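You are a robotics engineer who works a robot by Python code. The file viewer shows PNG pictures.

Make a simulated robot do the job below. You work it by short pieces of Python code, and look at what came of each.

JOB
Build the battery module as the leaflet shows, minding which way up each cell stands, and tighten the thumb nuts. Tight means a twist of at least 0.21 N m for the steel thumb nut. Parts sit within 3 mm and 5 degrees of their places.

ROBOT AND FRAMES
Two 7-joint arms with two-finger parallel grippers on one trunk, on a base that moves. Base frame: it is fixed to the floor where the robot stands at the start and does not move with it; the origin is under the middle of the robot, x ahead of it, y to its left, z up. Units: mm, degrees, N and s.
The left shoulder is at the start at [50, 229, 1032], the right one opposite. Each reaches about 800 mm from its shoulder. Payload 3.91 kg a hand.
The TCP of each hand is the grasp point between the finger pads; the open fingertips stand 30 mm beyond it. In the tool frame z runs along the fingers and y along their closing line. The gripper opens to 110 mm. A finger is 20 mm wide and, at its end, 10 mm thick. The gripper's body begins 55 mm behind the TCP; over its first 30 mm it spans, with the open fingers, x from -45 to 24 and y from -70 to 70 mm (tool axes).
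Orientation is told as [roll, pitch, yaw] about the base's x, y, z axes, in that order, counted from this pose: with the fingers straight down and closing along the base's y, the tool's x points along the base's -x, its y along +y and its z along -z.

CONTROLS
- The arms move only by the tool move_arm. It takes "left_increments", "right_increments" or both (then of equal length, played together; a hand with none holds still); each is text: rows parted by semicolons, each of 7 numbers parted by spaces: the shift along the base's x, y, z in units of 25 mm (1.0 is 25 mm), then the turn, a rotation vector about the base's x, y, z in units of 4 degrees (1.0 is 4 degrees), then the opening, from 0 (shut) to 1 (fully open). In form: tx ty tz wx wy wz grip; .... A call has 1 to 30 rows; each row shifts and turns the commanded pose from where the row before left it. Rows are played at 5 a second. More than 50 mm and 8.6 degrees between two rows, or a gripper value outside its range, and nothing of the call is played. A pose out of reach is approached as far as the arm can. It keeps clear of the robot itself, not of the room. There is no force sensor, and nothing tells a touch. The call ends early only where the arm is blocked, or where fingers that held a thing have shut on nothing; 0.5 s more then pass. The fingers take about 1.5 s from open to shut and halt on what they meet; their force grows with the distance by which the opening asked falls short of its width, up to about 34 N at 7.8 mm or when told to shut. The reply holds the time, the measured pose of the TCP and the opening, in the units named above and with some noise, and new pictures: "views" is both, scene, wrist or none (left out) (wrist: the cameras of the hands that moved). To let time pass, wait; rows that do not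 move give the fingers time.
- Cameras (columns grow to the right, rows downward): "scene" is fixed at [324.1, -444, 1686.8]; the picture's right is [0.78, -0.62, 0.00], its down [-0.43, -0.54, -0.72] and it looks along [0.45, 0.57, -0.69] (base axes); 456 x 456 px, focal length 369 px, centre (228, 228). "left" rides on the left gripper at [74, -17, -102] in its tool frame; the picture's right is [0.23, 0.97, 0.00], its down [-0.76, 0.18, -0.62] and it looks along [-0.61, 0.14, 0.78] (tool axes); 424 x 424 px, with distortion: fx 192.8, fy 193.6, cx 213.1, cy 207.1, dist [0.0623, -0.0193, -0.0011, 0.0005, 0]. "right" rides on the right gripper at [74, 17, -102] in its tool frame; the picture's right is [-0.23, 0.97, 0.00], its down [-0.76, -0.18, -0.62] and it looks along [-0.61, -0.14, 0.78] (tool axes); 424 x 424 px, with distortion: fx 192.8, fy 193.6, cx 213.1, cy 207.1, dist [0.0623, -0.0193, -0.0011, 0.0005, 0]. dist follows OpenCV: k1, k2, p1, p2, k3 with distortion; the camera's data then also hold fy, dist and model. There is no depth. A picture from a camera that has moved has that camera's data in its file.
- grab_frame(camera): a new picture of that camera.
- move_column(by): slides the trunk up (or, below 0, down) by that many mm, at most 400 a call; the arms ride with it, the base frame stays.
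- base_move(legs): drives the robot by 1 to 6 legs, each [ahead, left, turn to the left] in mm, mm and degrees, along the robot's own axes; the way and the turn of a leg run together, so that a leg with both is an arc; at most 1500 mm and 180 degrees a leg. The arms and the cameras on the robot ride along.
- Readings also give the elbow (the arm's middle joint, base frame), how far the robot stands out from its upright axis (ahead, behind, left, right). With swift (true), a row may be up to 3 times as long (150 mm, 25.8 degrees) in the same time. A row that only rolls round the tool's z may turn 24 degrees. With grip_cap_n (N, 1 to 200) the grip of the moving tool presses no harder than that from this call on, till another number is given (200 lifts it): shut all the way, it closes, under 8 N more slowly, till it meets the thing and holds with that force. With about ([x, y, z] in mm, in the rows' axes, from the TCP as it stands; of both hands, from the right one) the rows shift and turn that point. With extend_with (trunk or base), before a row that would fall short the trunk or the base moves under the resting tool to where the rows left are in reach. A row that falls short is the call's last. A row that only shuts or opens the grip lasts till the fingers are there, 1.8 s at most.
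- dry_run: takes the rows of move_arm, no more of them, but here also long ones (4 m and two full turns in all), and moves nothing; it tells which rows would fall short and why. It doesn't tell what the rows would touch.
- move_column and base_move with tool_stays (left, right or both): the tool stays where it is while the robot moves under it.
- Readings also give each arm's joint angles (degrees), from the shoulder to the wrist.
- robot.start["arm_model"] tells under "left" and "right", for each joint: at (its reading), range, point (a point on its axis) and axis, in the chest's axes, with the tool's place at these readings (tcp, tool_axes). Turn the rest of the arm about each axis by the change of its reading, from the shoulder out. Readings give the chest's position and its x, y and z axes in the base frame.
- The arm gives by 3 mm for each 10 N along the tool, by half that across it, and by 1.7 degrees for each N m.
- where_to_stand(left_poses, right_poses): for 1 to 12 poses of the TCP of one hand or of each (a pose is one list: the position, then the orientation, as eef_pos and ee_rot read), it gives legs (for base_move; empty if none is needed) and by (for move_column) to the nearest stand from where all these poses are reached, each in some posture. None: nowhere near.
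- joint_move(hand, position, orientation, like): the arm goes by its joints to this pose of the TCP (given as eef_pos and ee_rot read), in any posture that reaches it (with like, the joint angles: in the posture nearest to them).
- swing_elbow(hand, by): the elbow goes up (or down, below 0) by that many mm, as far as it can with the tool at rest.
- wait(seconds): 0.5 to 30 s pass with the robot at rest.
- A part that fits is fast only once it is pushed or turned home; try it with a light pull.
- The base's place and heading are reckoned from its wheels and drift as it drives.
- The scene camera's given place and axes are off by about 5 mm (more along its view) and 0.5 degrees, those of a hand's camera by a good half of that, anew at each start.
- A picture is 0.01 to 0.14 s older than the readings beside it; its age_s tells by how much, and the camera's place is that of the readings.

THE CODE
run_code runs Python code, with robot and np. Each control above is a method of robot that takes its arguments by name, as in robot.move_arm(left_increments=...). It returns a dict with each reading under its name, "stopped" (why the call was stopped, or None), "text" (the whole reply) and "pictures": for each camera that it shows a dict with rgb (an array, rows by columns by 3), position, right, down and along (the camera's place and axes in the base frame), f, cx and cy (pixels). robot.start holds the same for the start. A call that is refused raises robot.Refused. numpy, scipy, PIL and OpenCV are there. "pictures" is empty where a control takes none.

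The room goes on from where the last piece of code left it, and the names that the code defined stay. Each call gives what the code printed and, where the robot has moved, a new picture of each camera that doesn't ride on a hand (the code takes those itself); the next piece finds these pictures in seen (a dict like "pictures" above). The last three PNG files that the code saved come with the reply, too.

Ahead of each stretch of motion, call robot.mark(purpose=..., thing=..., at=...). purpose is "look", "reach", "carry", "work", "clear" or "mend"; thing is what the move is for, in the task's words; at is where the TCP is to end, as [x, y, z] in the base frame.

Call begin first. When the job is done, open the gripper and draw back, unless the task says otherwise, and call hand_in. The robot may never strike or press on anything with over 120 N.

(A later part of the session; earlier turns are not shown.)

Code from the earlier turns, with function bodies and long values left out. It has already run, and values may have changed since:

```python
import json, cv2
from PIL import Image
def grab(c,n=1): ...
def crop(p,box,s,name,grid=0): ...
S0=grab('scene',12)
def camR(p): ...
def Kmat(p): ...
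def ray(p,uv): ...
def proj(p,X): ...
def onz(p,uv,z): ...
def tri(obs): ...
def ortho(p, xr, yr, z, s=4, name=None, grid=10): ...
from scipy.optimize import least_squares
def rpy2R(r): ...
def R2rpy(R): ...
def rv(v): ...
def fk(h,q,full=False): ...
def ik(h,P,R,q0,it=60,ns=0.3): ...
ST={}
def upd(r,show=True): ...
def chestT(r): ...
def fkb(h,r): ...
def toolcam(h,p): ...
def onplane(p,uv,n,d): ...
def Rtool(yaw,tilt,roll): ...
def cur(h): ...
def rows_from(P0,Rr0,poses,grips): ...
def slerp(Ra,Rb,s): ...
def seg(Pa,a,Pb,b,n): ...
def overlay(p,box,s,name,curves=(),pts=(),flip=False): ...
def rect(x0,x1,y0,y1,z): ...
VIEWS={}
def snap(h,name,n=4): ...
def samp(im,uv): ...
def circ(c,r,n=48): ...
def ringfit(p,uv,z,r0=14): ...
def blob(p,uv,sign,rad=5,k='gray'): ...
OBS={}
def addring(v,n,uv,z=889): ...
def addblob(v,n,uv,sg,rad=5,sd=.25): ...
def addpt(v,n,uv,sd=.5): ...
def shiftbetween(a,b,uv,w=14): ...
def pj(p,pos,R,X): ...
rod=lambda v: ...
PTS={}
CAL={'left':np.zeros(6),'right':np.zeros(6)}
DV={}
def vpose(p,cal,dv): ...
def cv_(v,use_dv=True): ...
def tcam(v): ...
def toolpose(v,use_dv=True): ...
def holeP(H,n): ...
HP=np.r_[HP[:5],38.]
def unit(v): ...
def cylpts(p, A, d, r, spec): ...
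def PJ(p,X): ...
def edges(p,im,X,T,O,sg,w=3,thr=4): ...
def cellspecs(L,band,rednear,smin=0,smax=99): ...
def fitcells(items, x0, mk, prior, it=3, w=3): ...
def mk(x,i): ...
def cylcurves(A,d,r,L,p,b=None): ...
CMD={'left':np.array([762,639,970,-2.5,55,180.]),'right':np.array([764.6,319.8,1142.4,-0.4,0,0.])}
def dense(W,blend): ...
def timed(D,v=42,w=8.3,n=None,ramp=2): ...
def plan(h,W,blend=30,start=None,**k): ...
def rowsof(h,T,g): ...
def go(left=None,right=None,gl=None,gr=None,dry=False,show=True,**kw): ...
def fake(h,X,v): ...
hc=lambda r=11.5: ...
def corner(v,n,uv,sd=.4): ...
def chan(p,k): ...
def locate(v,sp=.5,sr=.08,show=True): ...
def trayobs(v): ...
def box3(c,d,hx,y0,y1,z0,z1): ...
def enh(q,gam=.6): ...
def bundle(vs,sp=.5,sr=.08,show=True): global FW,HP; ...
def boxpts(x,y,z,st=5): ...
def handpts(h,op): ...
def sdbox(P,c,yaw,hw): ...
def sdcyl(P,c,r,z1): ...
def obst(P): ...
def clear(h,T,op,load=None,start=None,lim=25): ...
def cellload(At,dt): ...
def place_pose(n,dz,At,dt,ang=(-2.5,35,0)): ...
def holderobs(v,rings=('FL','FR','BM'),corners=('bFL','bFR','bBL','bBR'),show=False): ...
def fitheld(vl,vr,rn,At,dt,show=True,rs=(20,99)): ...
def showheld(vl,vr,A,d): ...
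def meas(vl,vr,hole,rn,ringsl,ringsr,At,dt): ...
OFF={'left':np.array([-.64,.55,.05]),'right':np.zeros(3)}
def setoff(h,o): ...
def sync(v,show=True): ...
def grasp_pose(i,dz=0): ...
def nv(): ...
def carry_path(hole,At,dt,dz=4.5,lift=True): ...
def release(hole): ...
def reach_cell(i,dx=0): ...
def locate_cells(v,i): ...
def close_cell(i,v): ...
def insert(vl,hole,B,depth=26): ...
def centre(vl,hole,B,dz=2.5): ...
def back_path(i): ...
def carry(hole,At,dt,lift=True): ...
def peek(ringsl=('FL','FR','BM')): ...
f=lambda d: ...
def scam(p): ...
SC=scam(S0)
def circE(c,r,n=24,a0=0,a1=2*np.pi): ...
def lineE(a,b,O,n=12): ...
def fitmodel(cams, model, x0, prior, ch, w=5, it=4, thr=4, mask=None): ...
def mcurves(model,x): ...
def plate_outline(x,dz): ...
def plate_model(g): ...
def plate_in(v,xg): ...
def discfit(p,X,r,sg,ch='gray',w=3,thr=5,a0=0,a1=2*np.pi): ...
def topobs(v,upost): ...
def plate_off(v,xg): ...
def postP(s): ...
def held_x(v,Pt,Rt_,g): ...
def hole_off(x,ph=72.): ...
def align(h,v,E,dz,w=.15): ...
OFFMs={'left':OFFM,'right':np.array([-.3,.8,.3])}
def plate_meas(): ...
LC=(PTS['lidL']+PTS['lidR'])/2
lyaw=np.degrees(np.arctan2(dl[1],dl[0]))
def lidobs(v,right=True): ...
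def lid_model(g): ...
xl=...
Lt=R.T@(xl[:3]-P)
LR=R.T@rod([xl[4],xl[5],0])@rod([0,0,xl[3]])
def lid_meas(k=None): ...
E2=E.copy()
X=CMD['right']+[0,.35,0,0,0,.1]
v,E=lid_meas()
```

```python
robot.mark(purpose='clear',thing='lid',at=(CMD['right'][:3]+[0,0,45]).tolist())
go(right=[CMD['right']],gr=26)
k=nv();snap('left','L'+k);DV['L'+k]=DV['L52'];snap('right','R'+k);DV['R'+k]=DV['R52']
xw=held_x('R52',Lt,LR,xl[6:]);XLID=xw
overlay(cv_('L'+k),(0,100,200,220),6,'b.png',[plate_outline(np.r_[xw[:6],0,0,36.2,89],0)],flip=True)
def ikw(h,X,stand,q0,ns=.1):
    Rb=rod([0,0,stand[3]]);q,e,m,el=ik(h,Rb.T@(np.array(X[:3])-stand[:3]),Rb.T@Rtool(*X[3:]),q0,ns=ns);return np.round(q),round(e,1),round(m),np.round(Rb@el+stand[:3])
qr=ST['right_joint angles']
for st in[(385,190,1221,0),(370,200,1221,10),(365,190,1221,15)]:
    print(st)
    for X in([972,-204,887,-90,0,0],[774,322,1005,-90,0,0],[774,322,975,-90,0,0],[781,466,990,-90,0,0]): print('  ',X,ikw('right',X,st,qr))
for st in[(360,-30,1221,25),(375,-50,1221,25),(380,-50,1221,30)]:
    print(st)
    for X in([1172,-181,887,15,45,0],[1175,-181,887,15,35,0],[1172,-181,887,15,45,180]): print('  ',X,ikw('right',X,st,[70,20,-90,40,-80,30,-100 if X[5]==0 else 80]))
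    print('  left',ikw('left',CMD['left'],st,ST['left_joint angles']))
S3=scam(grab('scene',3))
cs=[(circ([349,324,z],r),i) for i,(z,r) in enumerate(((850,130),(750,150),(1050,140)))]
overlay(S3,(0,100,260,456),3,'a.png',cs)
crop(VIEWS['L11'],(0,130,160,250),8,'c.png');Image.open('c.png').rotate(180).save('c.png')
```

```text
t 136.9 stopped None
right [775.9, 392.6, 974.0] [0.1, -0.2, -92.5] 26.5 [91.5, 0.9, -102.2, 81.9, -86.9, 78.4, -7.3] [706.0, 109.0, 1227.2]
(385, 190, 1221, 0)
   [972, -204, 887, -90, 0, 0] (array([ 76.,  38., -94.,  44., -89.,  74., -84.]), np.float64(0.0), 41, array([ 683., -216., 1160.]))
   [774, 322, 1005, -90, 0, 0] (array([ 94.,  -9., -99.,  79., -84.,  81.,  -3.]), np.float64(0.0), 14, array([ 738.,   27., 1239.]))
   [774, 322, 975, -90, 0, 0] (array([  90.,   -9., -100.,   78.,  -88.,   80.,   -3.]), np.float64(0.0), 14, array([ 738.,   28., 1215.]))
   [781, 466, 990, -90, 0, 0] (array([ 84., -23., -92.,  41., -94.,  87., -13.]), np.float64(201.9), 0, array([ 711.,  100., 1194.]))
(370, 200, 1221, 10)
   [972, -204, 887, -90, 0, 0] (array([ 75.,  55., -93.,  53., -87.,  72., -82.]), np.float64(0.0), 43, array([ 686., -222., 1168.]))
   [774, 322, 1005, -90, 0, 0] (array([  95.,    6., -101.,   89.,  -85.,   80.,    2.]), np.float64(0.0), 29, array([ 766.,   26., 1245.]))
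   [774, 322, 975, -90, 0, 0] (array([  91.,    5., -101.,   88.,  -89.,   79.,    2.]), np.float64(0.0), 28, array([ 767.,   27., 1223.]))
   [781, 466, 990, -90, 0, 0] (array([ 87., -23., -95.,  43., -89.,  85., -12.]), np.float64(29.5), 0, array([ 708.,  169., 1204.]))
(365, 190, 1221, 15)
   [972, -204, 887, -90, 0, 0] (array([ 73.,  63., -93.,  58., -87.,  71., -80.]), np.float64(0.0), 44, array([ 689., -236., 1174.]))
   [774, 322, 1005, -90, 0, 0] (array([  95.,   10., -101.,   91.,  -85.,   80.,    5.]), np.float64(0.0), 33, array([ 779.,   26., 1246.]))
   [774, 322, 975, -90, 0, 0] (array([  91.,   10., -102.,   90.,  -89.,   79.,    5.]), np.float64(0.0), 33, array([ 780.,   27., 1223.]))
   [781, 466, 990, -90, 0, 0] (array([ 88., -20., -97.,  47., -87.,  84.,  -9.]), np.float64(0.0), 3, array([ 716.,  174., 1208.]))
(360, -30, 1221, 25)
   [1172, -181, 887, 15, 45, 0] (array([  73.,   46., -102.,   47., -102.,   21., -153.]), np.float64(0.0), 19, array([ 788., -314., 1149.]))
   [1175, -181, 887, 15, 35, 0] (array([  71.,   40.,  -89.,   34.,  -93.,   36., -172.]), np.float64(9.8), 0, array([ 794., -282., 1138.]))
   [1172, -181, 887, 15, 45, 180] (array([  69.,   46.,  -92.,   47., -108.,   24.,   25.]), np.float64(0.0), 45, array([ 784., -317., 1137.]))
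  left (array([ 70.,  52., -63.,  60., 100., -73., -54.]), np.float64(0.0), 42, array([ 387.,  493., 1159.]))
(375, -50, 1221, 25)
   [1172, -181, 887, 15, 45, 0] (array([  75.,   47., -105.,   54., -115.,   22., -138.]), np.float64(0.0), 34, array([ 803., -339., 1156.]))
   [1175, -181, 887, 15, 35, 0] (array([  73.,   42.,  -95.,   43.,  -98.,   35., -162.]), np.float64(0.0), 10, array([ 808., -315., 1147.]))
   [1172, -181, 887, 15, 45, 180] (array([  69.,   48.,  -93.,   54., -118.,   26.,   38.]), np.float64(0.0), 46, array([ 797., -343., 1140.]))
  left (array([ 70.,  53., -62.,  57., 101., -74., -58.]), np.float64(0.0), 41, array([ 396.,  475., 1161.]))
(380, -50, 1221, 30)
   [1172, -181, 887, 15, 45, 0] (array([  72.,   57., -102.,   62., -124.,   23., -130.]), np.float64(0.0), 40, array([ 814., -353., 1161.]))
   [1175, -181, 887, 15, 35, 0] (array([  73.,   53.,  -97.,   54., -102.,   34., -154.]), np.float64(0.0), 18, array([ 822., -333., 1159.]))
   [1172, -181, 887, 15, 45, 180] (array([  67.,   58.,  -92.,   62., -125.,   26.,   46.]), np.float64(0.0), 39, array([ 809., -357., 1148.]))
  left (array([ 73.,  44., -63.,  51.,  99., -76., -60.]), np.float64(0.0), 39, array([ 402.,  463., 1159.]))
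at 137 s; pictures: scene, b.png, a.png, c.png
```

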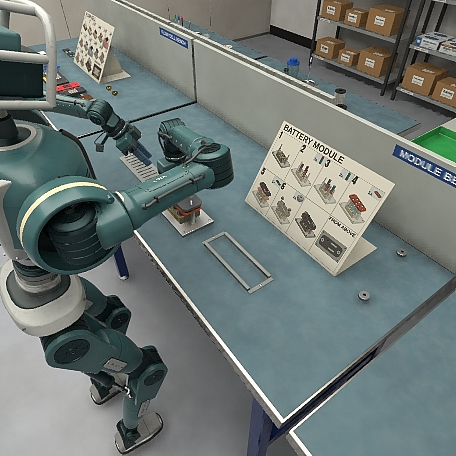

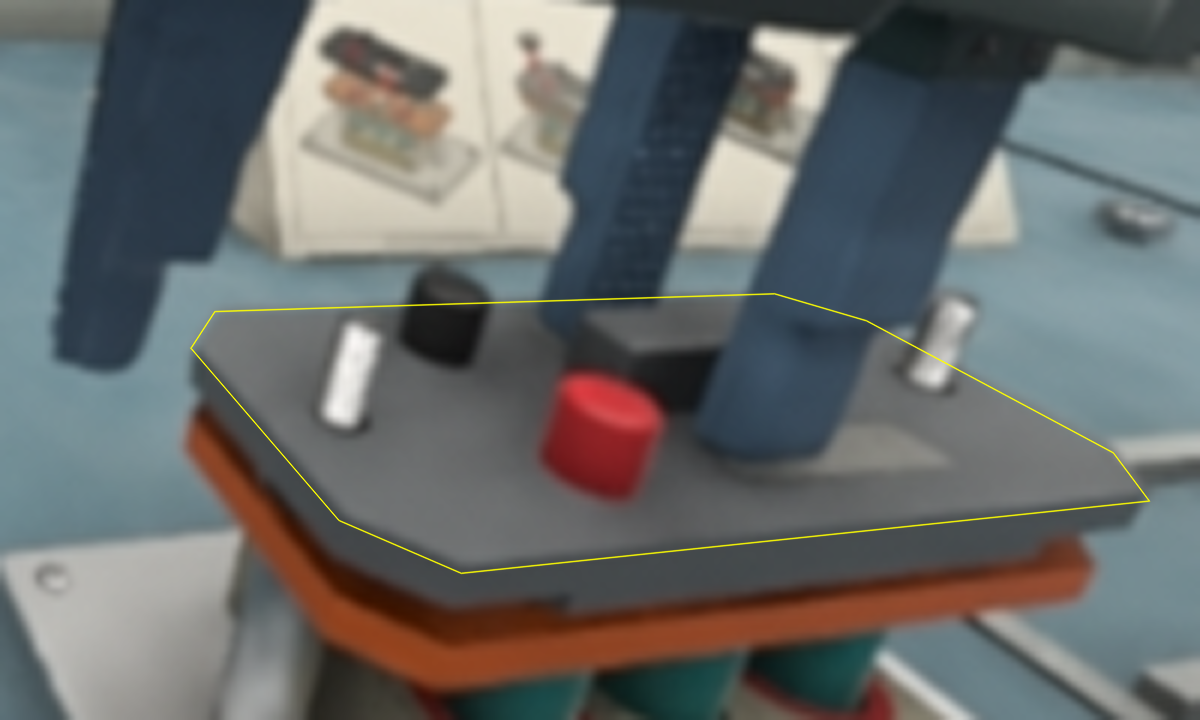

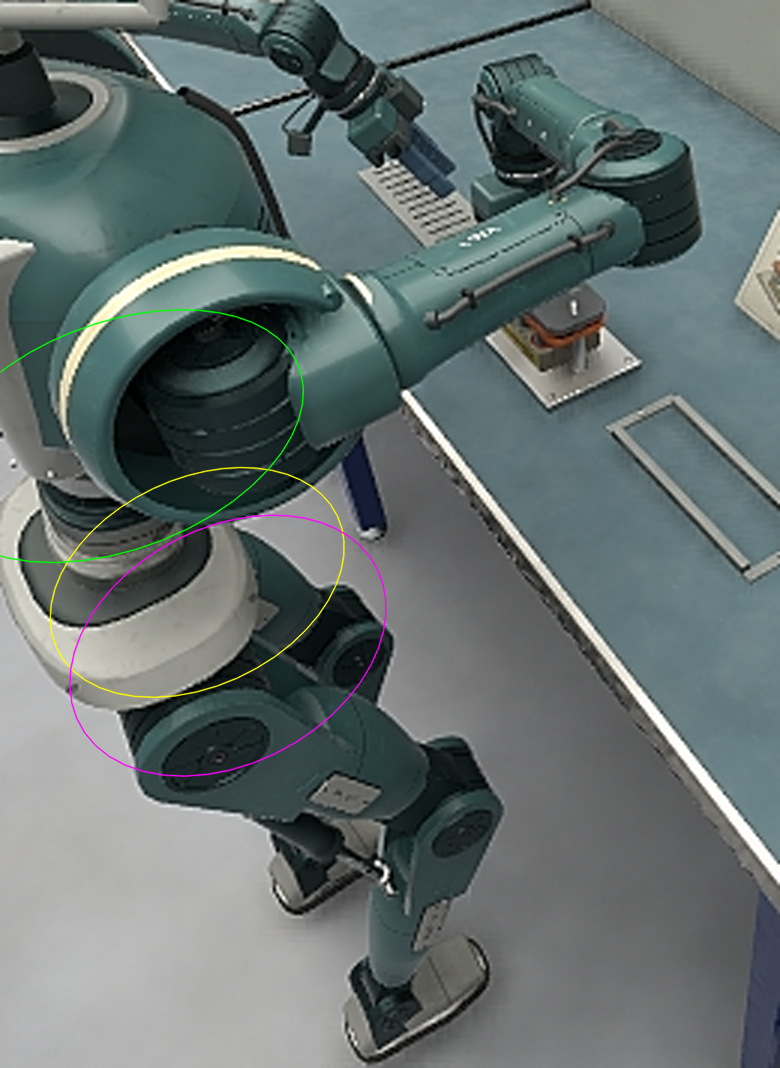

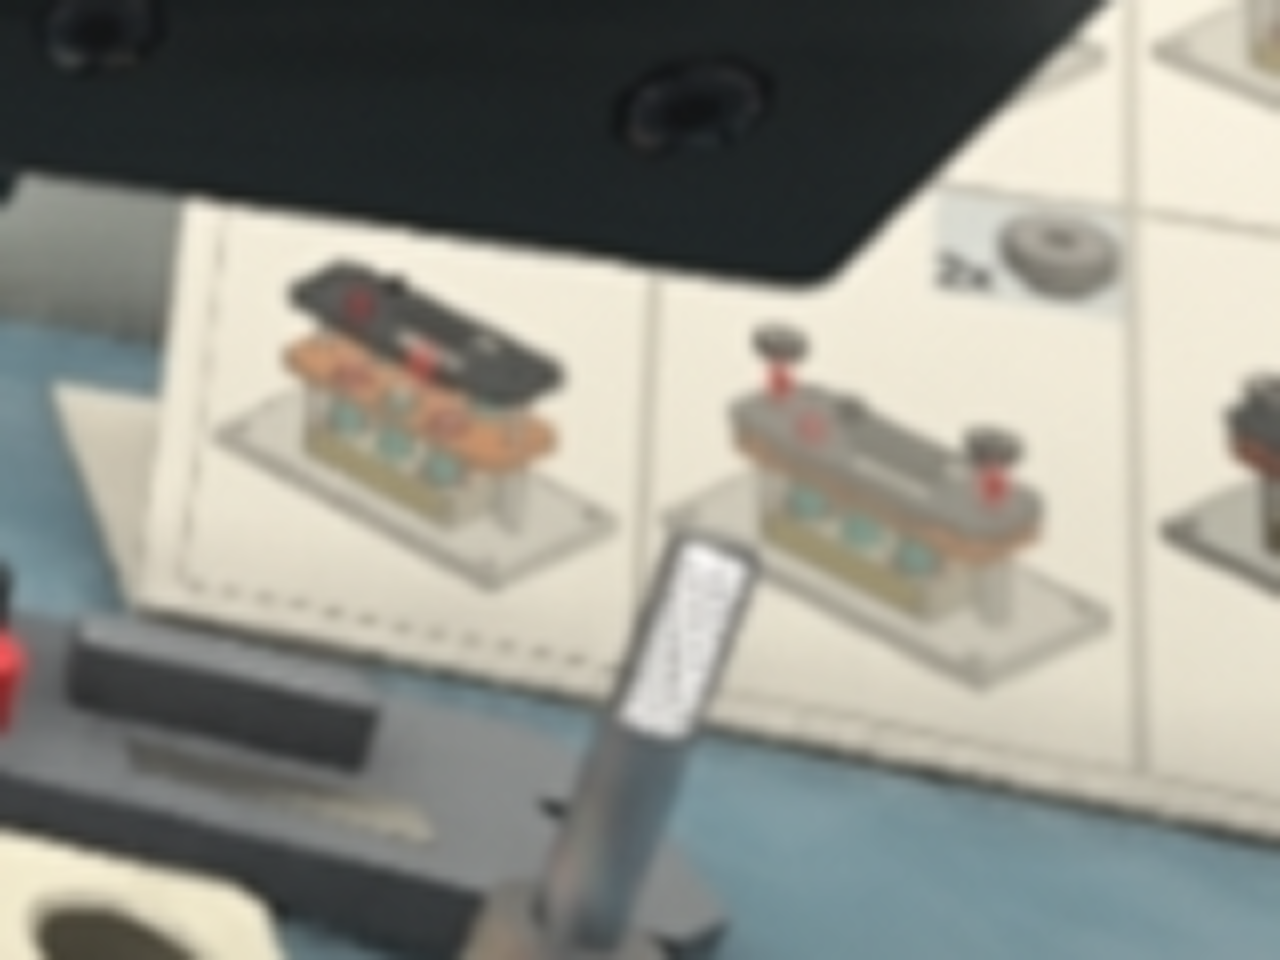

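```python
def yawform(h):
    a=CMD[h];assert abs(a[4])<1e-6;a[3:]=[a[3]-a[5],0,0]
yawform('right');setoff('right',OFFMs['right']);print(CMD['right'])
LIDZ=940.8
def lidP(a,b,z=0): return np.r_[HP[:2],LIDZ+z]+rod([0,0,HP[3]])@[a,b,0]
def sd_leaf(P):
    # leaning card as a wedge
    Q=(P-[969.5,-109,852])@rod([0,0,-2.3]);return np.max([-Q[:,1],Q[:,1]-421,-(Q[:,0]*.87-Q[:,2]*.49),Q[:,2]-290,Q[:,0]-195],0)
EXTRA=[('lid',lambda P:sdbox(P,lidP(0,0,-12),HP[3],[36.3,89,12])),('handle',lambda P:sdbox(P,lidP(0,-9,7),HP[3],[7,27,7.5])),
       ('red',lambda P:sdcyl(P,lidP(-19,36),7.2,LIDZ+14)),('black',lambda P:sdcyl(P,lidP(19,36),7.2,LIDZ+14)),('leaflet',sd_leaf),('wall',lambda P:1236+.04*(P[:,1]+176)-P[:,0])]
PLACED=[]
print('wall foot',onz(SC,[(400,239.5),(420,251.3)],852),'leaf top',onplane(SC,(394.7,183.5),[.04,1,0],.04*969.5-109))
def base_to(x,y,hd,**kw):
    x0,y0,h0=ST['robot x, y, heading'];th=hd-h0;d=rod([0,0,-(h0+th/2)])@[x-x0,y-y0,0]/np.sinc(th/360)
    c0,Rc0=chestT(ST)
    r=upd(robot.base_move(legs=[[float(d[0]),float(d[1]),float(th)]],**kw),False);print(r['stopped'])
    r=upd(robot.wait(seconds=.5));c1,Rc1=chestT(ST);dy=np.degrees(np.arctan2(Rc1[1,0],Rc1[0,0])-np.arctan2(Rc0[1,0],Rc0[0,0]))
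    for h in CMD:
        CMD[h][:3]=c1+rod([0,0,dy])@(CMD[h][:3]-c0);CMD[h][3]+=dy
T=plan('right',[CMD['right']+[0,0,48,0,0,0],[790,150,1020,-75,0,0],[776,-293,955,-50,0,0]],blend=[18,80],v=42)
t=go(right=T,dry=True);c_=clear('right',T,26);print(len(T),c_,t)
if t.startswith('every'):
    robot.mark(purpose='reach',thing='thumb nut',at=[972,-204,886])
    go(right=T,gr=[26]*3+[48])
    base_to(360,230,20)
    k=nv();a=snap('left','L'+k);b=snap('right','R'+k);print(k,CMD)
    crop(a,(0,0,424,280),3,'a.png',20);crop(b,(0,0,424,280),3,'b.png',20)
```

```text
[777.79 392.92 973.39 -92.49   0.     0.  ]
wall foot [[1244.69 -140.54  852.  ]
 [1247.86 -207.25  852.  ]] leaf top [1115.64 -114.85 1116.62]
20 {('fing', 'lid'): (2.6, 0.0), ('fing', 'handle'): (5.7, 0.0), ('fing', 'red'): (20.5, 0.0), ('fing', 'black'): (20.5, 0.7)} every row is in reach
t 141.4 stopped None
right [774.6, -293.8, 956.1] [-0.1, 0.2, -50.0] 48.4 [89.8, 73.9, -106.4, 60.3, -81.7, 75.9, -145.0] [497.6, -199.1, 1216.8]
None
t 143.7 stopped None
left [656.3, 591.3, 1011.1] [0.2, -33.2, -10.2] 33.7 [63.7, 78.5, -74.1, 134.3, 62.9, -57.1, 31.2] [300.4, 771.0, 1192.0]
right [967.1, -208.6, 954.6] [-0.3, 0.1, -30.5] 48.4 [89.9, 73.9, -106.4, 60.4, -81.8, 75.9, -144.9] [674.8, -212.2, 1215.9]
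[359.3, 227.6, 19.2] [358.7, 230.7, 1222.0] [489.0, 295.0, 593.0, 669.0]
54 {'left': array([ 656.57,  594.33, 1010.1 ,  -10.42,   33.  ,    0.  ]), 'right': array([ 968.57, -205.35,  955.1 ,  -30.42,    0.  ,    0.  ])}
at 144 s; pictures: scene, a.png, b.png
```

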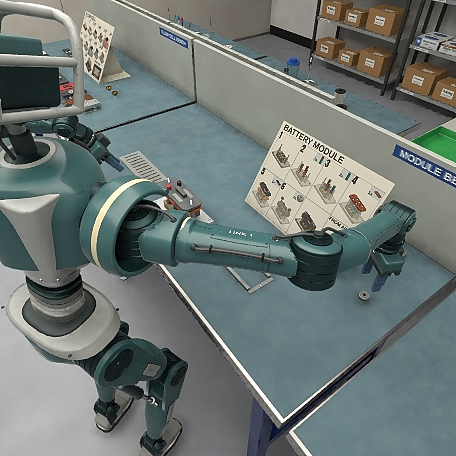

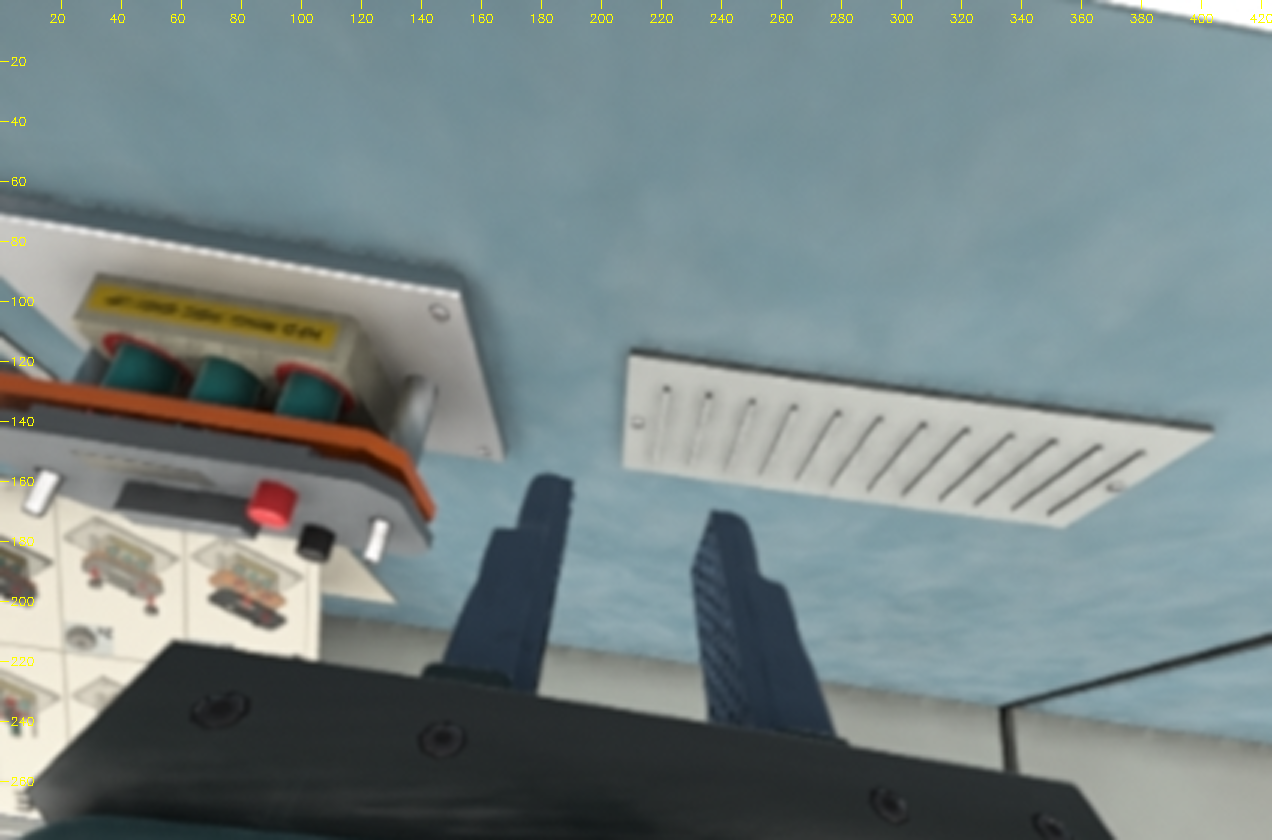

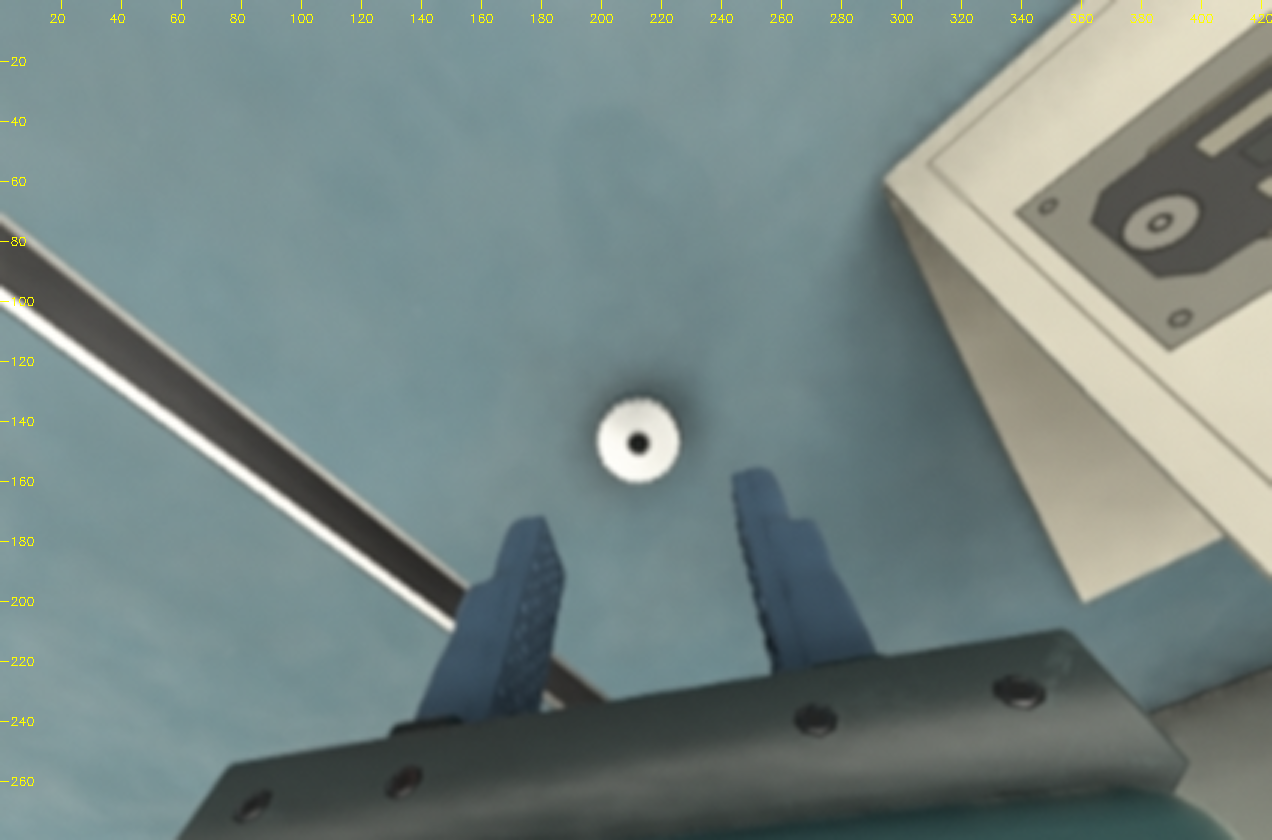

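```python
def drift(v):
    for n in('bFL','bBL','tBR','tBL'):
        u=proj(cv_(v),PTS[n])
        if 6<u[0]<417 and 6<u[1]<230: corner(v,n,u)
    p=VIEWS[v];ns=list(OBS[v]);X=np.array([PTS[n] for n in ns]);U=np.array([OBS[v][n][0] for n in ns])
    f=lambda d:np.r_[d/[8,8,.7,.1,.1,.8],((pj(p,*vpose(p,CAL[p['hand']],d),X)-U)/.4).ravel()]
    s=least_squares(f,np.zeros(6),loss='soft_l1');DV[v]=s.x;print('drift',s.x,np.round(s.fun[6:]*.4,1))
drift('L54')
u54=blob(VIEWS['R54'],(212.5,147.3),-1,7)
for vv in('R2','R3'):
    u=blob(VIEWS[vv],(46,232.5),-1,3);print(tri([(SC,blob(S0,(363.9,294.3),-1,3)),(cv_(vv),u)]))
print(tri([(SC,blob(S0,(363.9,294.3),-1,3)),(cv_('R54'),u54)]))
q=cv_('R54')
for z in(864,868,872):
    X=onz(q,u54,z);print(X,discfit(q,X,15,-1))
print('leaflet corner',onz(q,(294,60.5),853),onz(q,(361,201),854))
crop(VIEWS['R54'],(185,120,240,175),16,'a.png',5);crop(VIEWS['R3'],(30,218,65,248),24,'b.png',5);overlay(cv_('L53'),(0,170,30,196),24,'c.png',flip=True)
```

```text
drift [-0.94  3.16 -0.46  0.02  0.06 -0.42] [-0.4  0.   1.3 -0.   0.6 -0.8 -0.3  0.1]
(array([ 969.2 , -205.06,  868.58]), [array([-0.14,  0.16]), array([0.03, 0.21])])
(array([ 969.43, -204.85,  867.65]), [array([-0.24,  0.27]), array([0.05, 0.35])])
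(array([ 964.59, -207.25,  875.72]), [array([ 0.13, -0.02]), array([-0.01, -0.36])])
[ 968.04 -210.77  864.  ] (array([ 967.89, -210.75,  864.  ]), np.float64(14.33781234980755), 28, np.float64(0.14))
[ 966.95 -209.65  868.  ] (array([ 966.81, -209.63,  868.  ]), np.float64(14.047928603962), 28, np.float64(0.14))
[ 965.86 -208.53  872.  ] (array([ 965.72, -208.51,  872.  ]), np.float64(13.758901780757), 28, np.float64(0.14))
leaflet corner [ 965.49 -112.63  853.  ] [1156.74 -123.88  854.  ]
at 144 s; pictures: a.png, b.png, c.png
```

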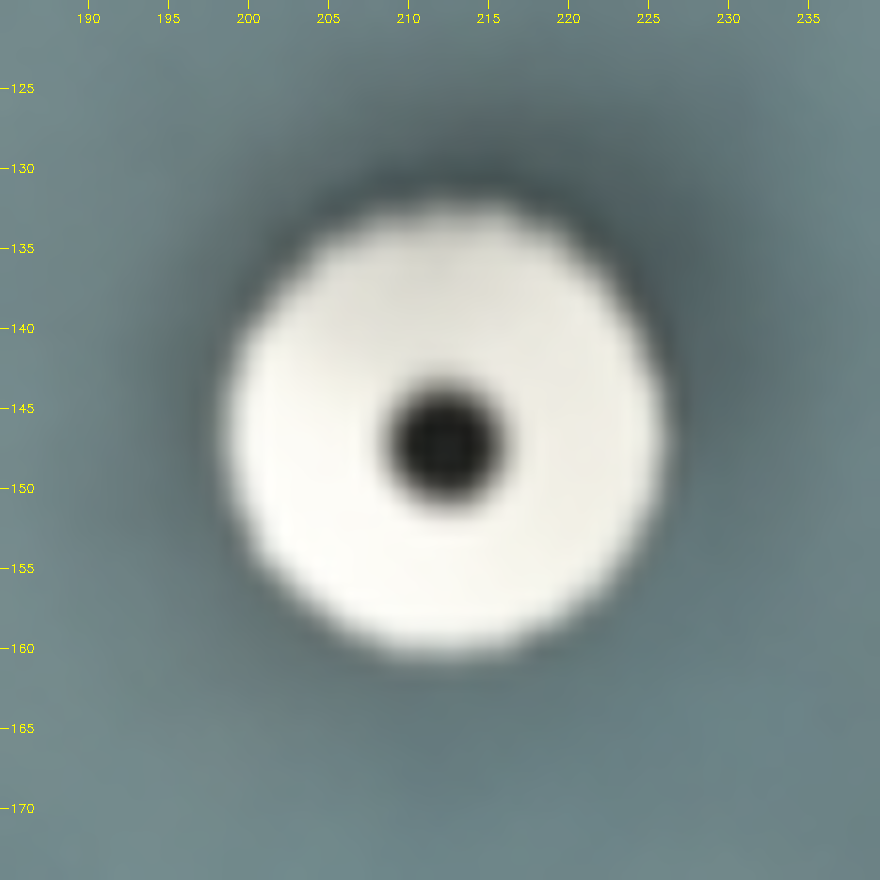

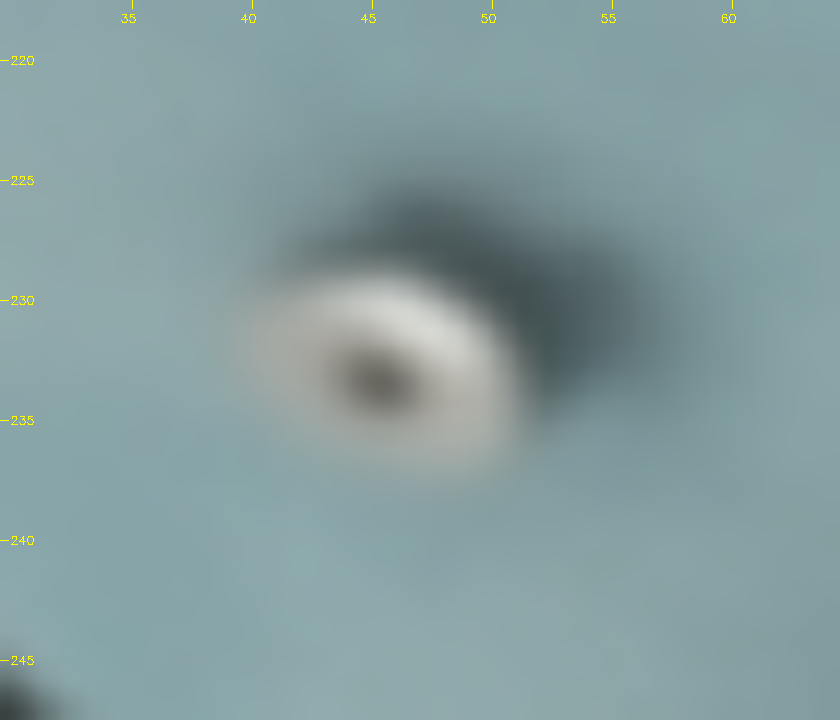

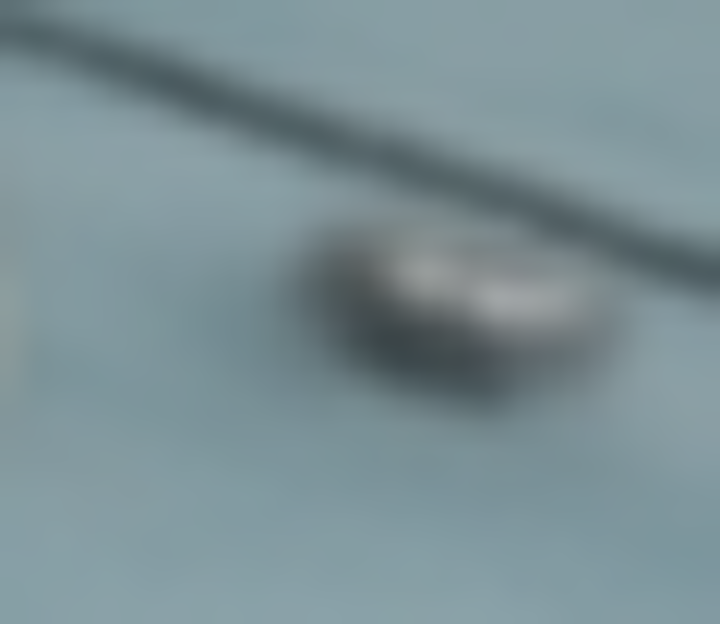

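```python
OFF['right']=np.zeros(3);CMD['right'][:3]=toolpose('R54')[0];OFFMs['right']=np.zeros(3)
N1=np.array([966.85,-209.63,868])
X=np.r_[N1[:2],890,CMD['right'][3:]]
T=plan('right',[X],n=6);go(right=np.r_[T,T[-1:]],gr=42)
k=nv();v='R'+k;snap('right',v);q=cv_(v)
u=blob(VIEWS[v],proj(q,N1),-1,8)
for z in(866,868,870):
    X=onz(q,u,z);print(X,discfit(q,X,14,-1),discfit(cv_('R54'),onz(cv_('R54'),u54,z),14,-1))
print(toolpose(v)[0]);crop(VIEWS[v],(160,130,270,230),10,'a.png',10)
```

```text
t 145.8 stopped None
right [964.8, -211.7, 891.3] [-0.2, 0.0, -30.5] 42.3 [80.1, 70.4, -106.9, 55.3, -77.3, 66.9, -147.5] [688.3, -201.4, 1196.4]
[ 968.35 -210.8   866.  ] (array([ 968.06, -210.62,  866.  ]), np.float64(14.324938359629355), 28, np.float64(0.14)) (array([ 967.36, -210.19,  866.  ]), np.float64(14.174859981049362), 28, np.float64(0.13))
[ 967.49 -210.01  868.  ] (array([ 967.2 , -209.83,  868.  ]), np.float64(14.114845365053094), 28, np.float64(0.13)) (array([ 966.81, -209.63,  868.  ]), np.float64(14.03839411921536), 28, np.float64(0.13))
[ 966.63 -209.21  870.  ] (array([ 966.35, -209.03,  870.  ]), np.float64(13.913842965142116), 28, np.float64(0.14)) (array([ 966.26, -209.07,  870.  ]), np.float64(13.904131161568523), 28, np.float64(0.13))
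[ 966.13 -210.82  891.65]
at 146 s; pictures: scene, a.png
```

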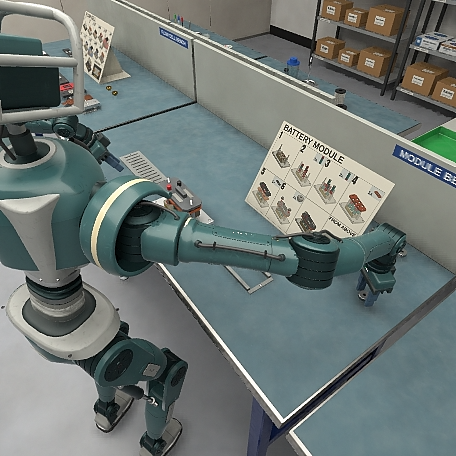

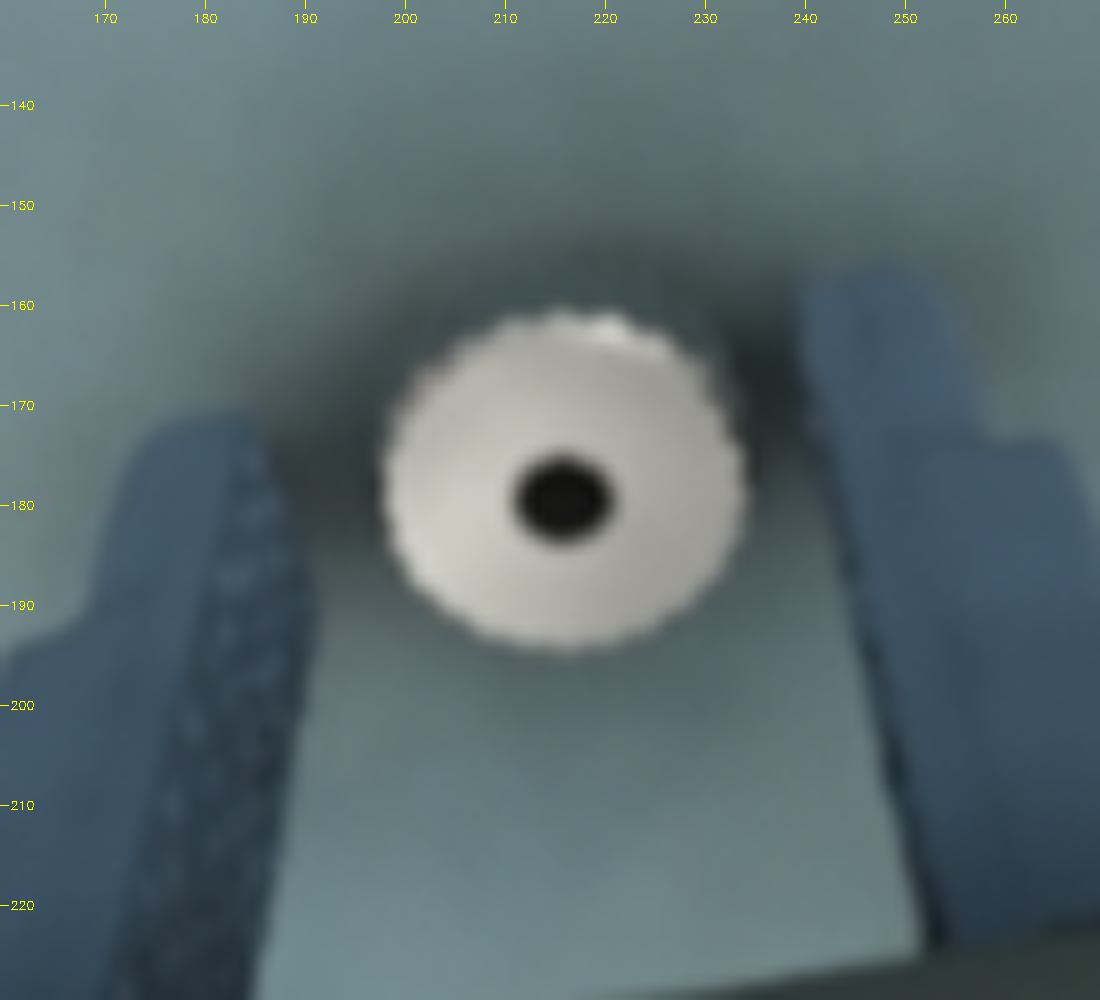

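```python
go(right=[CMD['right']],gr=0)
k=nv();v='R'+k;snap('right',v)
def nut_tool(v,zt,u0=(215,179)):
    t=tcam(v);u=blob(VIEWS[v],u0,-1,8);X=onplane(t,u,[0,0,1],zt);return X,u
ZT=toolpose(v)[0][2]-870;ZT=(ZT+21.65)/2
NT,un=nut_tool(v,ZT);print(NT,un);VG=v
DRF={}
def setdrift(v): DRF.update(p=VIEWS[v]['position'].copy(),t=np.r_[DV[v][:2],0],yaw=DV[v][5])
def odom2true(X): return DRF['p']+rod([0,0,DRF['yaw']])@(X-DRF['p'])+DRF['t']
def true2odom(X): return DRF['p']+rod([0,0,-DRF['yaw']])@(X-DRF['t']-DRF['p'])
def dv0(v): p=VIEWS[v]['position'];return np.r_[odom2true(p)-p,0,0,DRF['yaw']]
setdrift('L54')
ang=[62,0,0];X=np.r_[true2odom(PTS['postL'])+[0,0,19+7]-Rtool(*ang)@NT,ang];print(X)
T=plan('right',[CMD['right']+[-12,0,70,0,0,0],[860,-120,1000,-15,0,0],X+[0,-10,16,-1,0,0],X],blend=[30,60,12],v=42);T=np.r_[T,T[-1:],T[-1:]]
nl=np.concatenate([circ([0,0,ZT+z],15,16) for z in(0,9,19)])
t=go(right=T,dry=True);c_=clear('right',T,29,nl,lim=40);print(len(T),c_,t)
```

```text
t 146.6 stopped None
right [964.8, -211.5, 891.4] [-0.2, 0.1, -30.3] 28.2 [80.1, 70.4, -106.9, 55.4, -77.3, 66.8, -147.5] [688.3, -201.4, 1196.4]
[ 0.59  0.07 21.65] [213.84 179.71]
[ 783.21  465.29 1009.02   62.      0.      0.  ]
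23 {('fing', 'bench'): (6.0, 0.0), ('body', 'leaflet'): (37.2, 0.0), ('load', 'bench'): (-4.7, 0.0), ('fing', 'post-1'): (27.7, 16.0), ('load', 'post-1'): (19.3, 16.3), ('load', 'lid'): (27.6, 23.0), ('fing', 'handle'): (34.7, 16.7), ('load', 'handle'): (24.7, 17.0), ('load', 'black'): (21.4, 23.0), ('fing', 'red'): (34.9, 23.0), ('fing', 'black'): (25.6, 23.0), ('load', 'red'): (23.2, 21.0), ('load', 'post1'): (11.1, 21.0), ('fing', 'post1'): (19.6, 21.0), ('fing', 'lid'): (38.2, 21.0)} every row is in reach
at 147 s; pictures: scene
```

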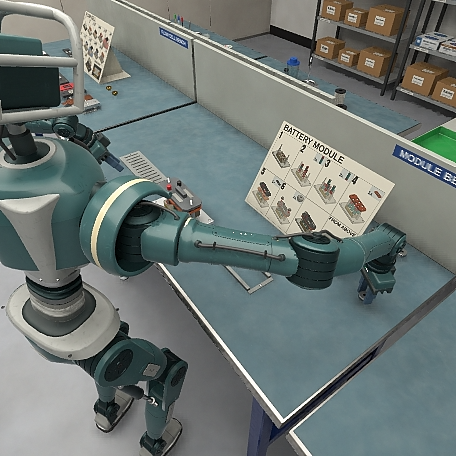

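```python
robot.mark(purpose='carry',thing='thumb nut',at=[X[0],X[1],998])
go(right=T)
k=nv();a=snap('left','L'+k);b=snap('right','R'+k);print(k);DV['R'+k]=dv0('R'+k);drift('L'+k)
lidout=plate_outline(np.r_[XLID[:6],0,0,36.2,89],0)
overlay(cv_('R'+k),(60,0,380,280),4,'a.png',[lidout,circ(lidP(-19,36,14),7),circ(lidP(19,36,14),7),circ(PTS['postL'],4)],[PTS['bFL'],PTS['bBL'],PTS['tFR'],PTS['tBR'],PTS['sR']])
overlay(cv_('L'+k),(60,130,190,230),10,'b.png',[lidout,circ(PTS['postL'],4)],flip=True)
```

```text
t 151.7 stopped None
right [782.5, 465.1, 1009.2] [-0.1, -0.1, 61.9] 28.2 [91.4, -3.2, -96.6, 67.3, -86.3, 84.4, -152.5] [759.1, 166.1, 1227.6]
57
drift [-0.86  3.23 -0.51  0.03  0.07 -0.43] [-0.5  0.1  1.2 -0.2  0.7 -0.7 -0.2  0.2]
at 152 s; pictures: scene, a.png, b.png
```

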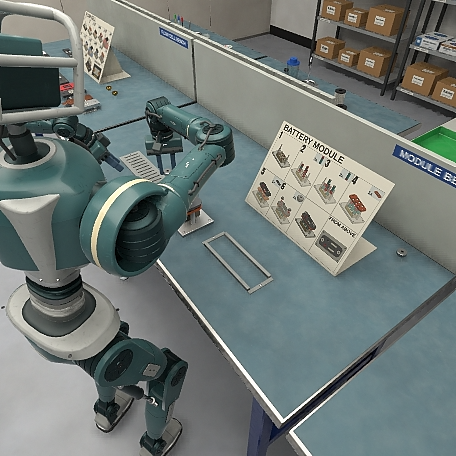

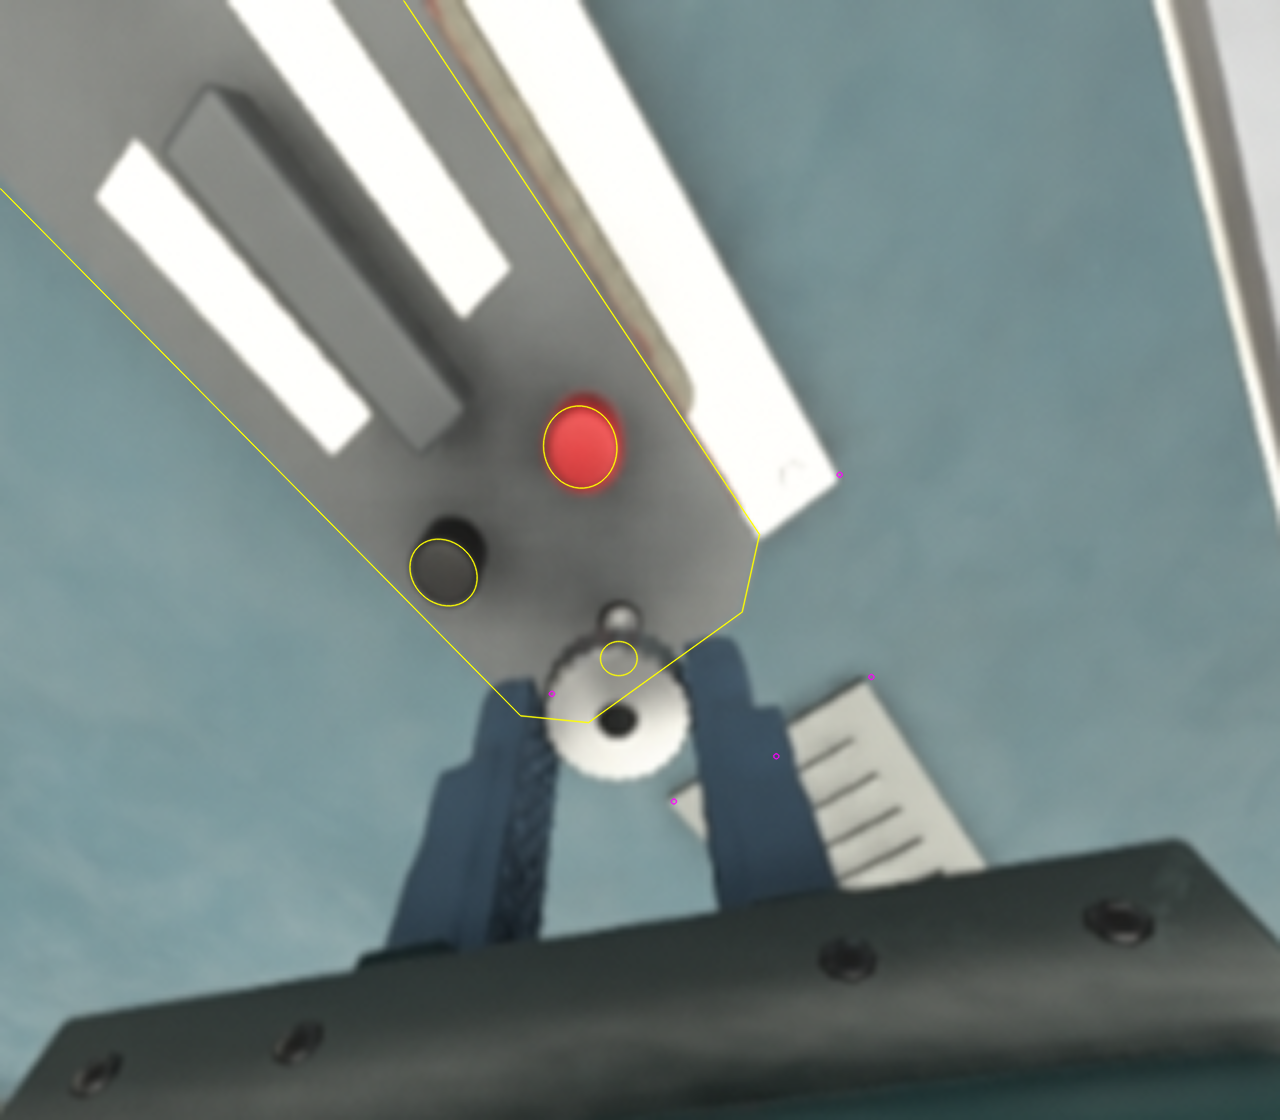

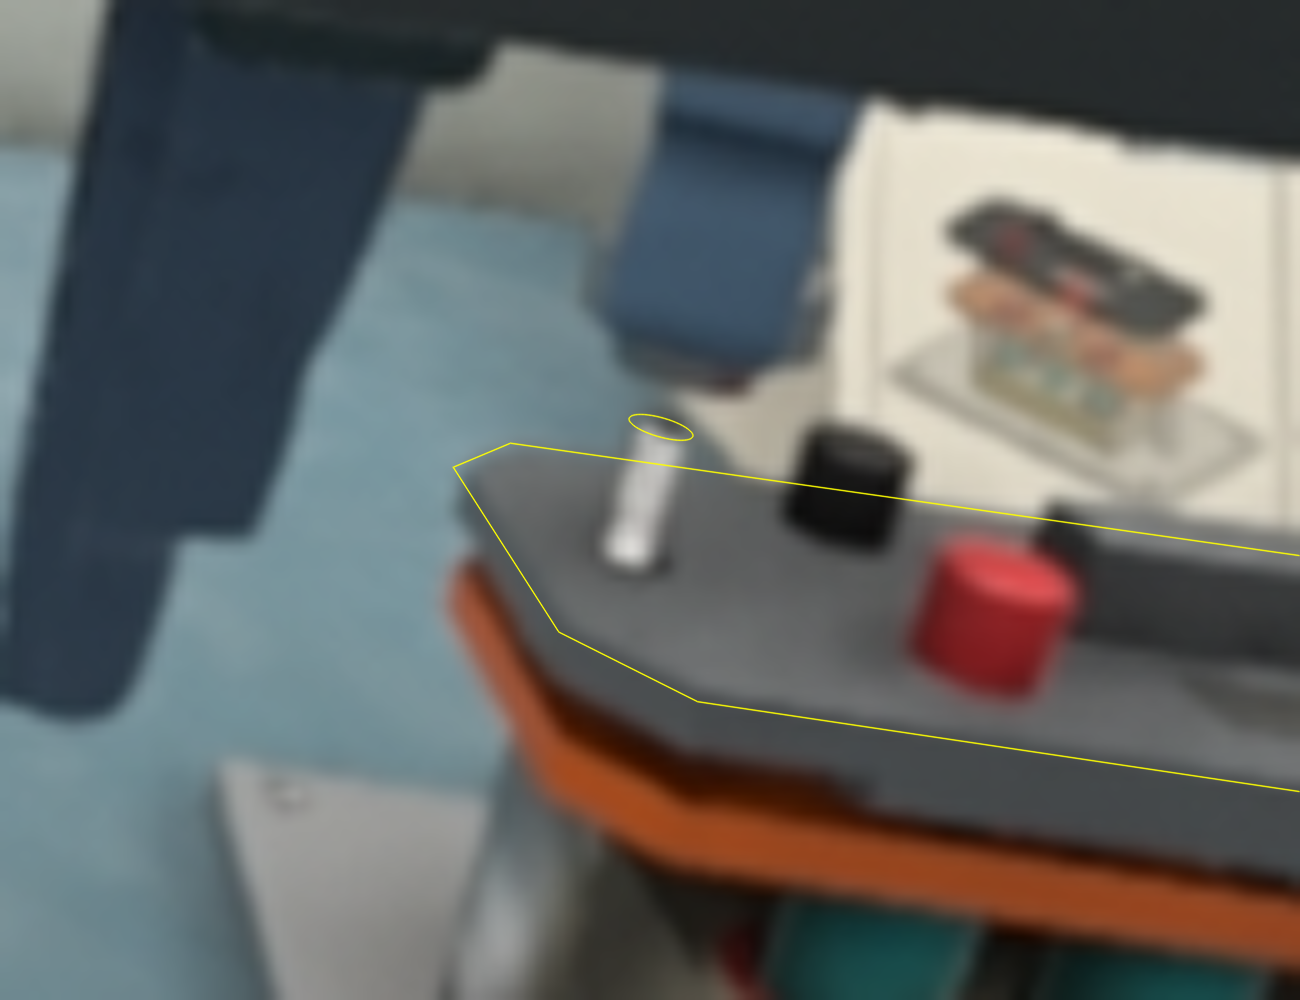

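```python
# lid landmarks: take their lid coordinates from the close bench view, their world place from the view after release
xg=np.r_[LC,lyaw,0,0,4.8,36.3,89]
x47,e,n=fitmodel([cv_('R47')],lid_model,xg,lambda x:(x-xg)/[3,3,.7,2,.05,.05,.3,.3,1],'R',w=3,thr=2)
toLid=lambda X:rod([0,0,-x47[3]])@(X-x47[:3])
q=cv_('R47');LM={}
for n,u in dict(s1=(182,159),s2=(195,156),s3=(223.5,149),s4=(238,146),s6=(209,202)).items():
    g=VIEWS['R47']['rgbf'][...,0].astype(np.float32);uu=cv2.cornerSubPix(g,np.float32([[u]]),(4,4),(-1,-1),(3,30,.01))[0,0];LM[n]=toLid(onz(q,uu,x47[2]+.4))
LM['s5']=np.array([LM['s6'][0],LM['s1'][1],.4]);LM['s7']=np.array([LM['s6'][0],LM['s3'][1],.4]);LM['s8']=np.array([LM['s6'][0],LM['s4'][1],.4])
print(LM)
def lid_model2(g):
    rs,hw,hl=g
    return [(lineE([-45,-hw,0],[68,-hw,0],[0,-1,0],29),0),(lineE([15,hw,0],[68,hw,0],[0,1,0],20),0),(lineE([hl,-20,0],[hl,20,0],[1,0,0],14),0),(circE([36,19,14],7,16,np.pi/2,1.5*np.pi),-1)]
for vv in('R52','R53'):
    xg=np.r_[XLID[:6],4.8,36.3,89];x_,e,n=fitmodel([cv_(vv)],lid_model2,xg,lambda x:(x-xg)/[3,3,.1,2,.05,.05,.3,.3,.3],'R',w=3,thr=2);print(vv,x_)
print(XLID)
Rl=rod([0,0,XLID[3]])
for n in LM: PTS[n]=XLID[:3]+Rl@LM[n]
PTS['redT']=XLID[:3]+Rl@[36,19,14];PTS['blackT']=XLID[:3]+Rl@[36,-19,14];PTS['holeL']=XLID[:3]+Rl@[72,0,0];PTS['holeR']=XLID[:3]+Rl@[-72,0,0]
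def handmask(v):
    p=VIEWS[v];h=p['hand'];t=tcam(v);w=p['st'][h+'_opening']/2;m=np.zeros((424,424),np.uint8)
    for s in(1,-1):
        for b in(boxpts((-10,10),(s*w,s*(w+10)),(5,30),5),boxpts((-10,10),(s*w,s*(w+15)),(-55,6),5)): cv2.fillConvexPoly(m,cv2.convexHull(PJ(t,b).astype(np.int32)),1)
    cv2.fillPoly(m,[np.int32([[0,258],[424,197],[424,424],[0,424]] if h=='right' else [[0,197],[424,265],[424,424],[0,424]])],1)
    return m
def lidlocate(v,extra=(),skip=(),load=None,show=True,sp=1.5):
    p=VIEWS[v];d0=dv0(v);DV[v]=d0;m=handmask(v)
    if load is not None: cv2.fillConvexPoly(m,cv2.convexHull(PJ(tcam(v),load).astype(np.int32)),1)
    m=cv2.dilate(m,np.ones((11,11),np.uint8))
    def seen(q,X):
        u=proj(q,X)
        if not(6<u[0]<417 and 6<u[1]<417) or m[int(u[1]),int(u[0])]: return False
        d=unit(q['position']-X);P=X+np.arange(6,260,2)[:,None]*d
        return min(f(P).min() for n,f in EXTRA[:4])>2.5 or X[2]>950
    for it in range(2):
        q=cv_(v);OBS[v]={}
        for n in list(LM)+['bFL','bFR','bBL','bBR','tBR']:
            if n not in skip and seen(q,PTS[n]): corner(v,n,proj(q,PTS[n]),.35 if n in LM else .6)
        if seen(q,PTS['redT']):
            w=q['position']-PTS['redT'];a=np.arctan2(w[1],w[0])+np.pi
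            o=discfit(q,PTS['redT'],7.2,-1,'red',w=4,a0=a-1.7,a1=a+1.7)
            if o[2]>15: addpt(v,'redT',proj(q,o[0]),.5)
        ns=list(OBS[v]);X=np.array([PTS[n] for n in ns]);U=np.array([OBS[v][n][0] for n in ns]);sd=np.array([OBS[v][n][1] for n in ns])[:,None]
        if not ns: print('no landmarks');return
        f=lambda d:np.r_[(d-d0)/[sp,sp,.7,.1,.1,.25],((pj(p,*vpose(p,CAL[p['hand']],d),X)-U)/sd).ravel()]
        s=least_squares(f,DV[v],loss='soft_l1',f_scale=1.5);DV[v]=s.x
    if show: print('lidlocate',v,s.x-d0,dict(zip(ns,np.round(s.fun[6:].reshape(-1,2)*sd,1).tolist())))
v='R57';lidlocate(v,load=nl)
NT,un=nut_tool(v,ZT);P,R=toolpose(v);print(NT,un,'nut top - post',P+R@NT-PTS['postL'],R2rpy(R))
def shownut(v,post,C):
    q=cv_(v);overlay(q,(170,125,260,215),10,'a.png',[circ(PTS['hole'+post],4.8),(circ(np.r_[PTS['post'+post][:2],LIDZ],4),2),(circ(C,14),1)])
shownut(v,'L',P+R@NT)
overlay(cv_('L57'),(100,160,150,215),16,'b.png',[circ(PTS['postL'],4),(circ(P+R@NT,14.5),1),(circ(P+R@NT-[0,0,18],9),2)],flip=True)
```

```text
{'s1': array([ 6.96, 24.96,  0.4 ]), 's2': array([ 6.69, 12.56,  0.4 ]), 's3': array([  6.84, -12.92,   0.4 ]), 's4': array([  7.04, -25.04,   0.4 ]), 's6': array([-43.24,  12.62,   0.4 ]), 's5': array([-43.24,  24.96,   0.4 ]), 's7': array([-43.24, -12.92,   0.4 ]), 's8': array([-43.24, -25.04,   0.4 ])}
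R52 [777.14 393.94 940.82  87.26   0.1   -0.58   4.8   35.99  89.  ]
R53 [777.12 393.87 940.81  87.2    0.1   -0.58   4.8   36.02  89.  ]
[777.26 393.94 940.83  87.15   0.1   -0.58   4.81  36.16  89.  ]
lidlocate R57 [ 0.3  -1.78 -0.07  0.04  0.02  0.62] {'s1': [-0.3, -0.1], 's2': [-0.5, -0.3], 's4': [0.3, -0.0], 's7': [-0.1, 0.1], 's8': [0.3, -0.0], 'bFL': [0.6, 0.2], 'tBR': [0.6, 0.6], 'redT': [-0.0, 0.2]}
[ 0.9   0.11 21.65] [213.79 179.36] nut top - post [-0.06 -1.04 25.24] [-0.23 -0.06 62.21]
at 152 s; pictures: a.png, b.png
```

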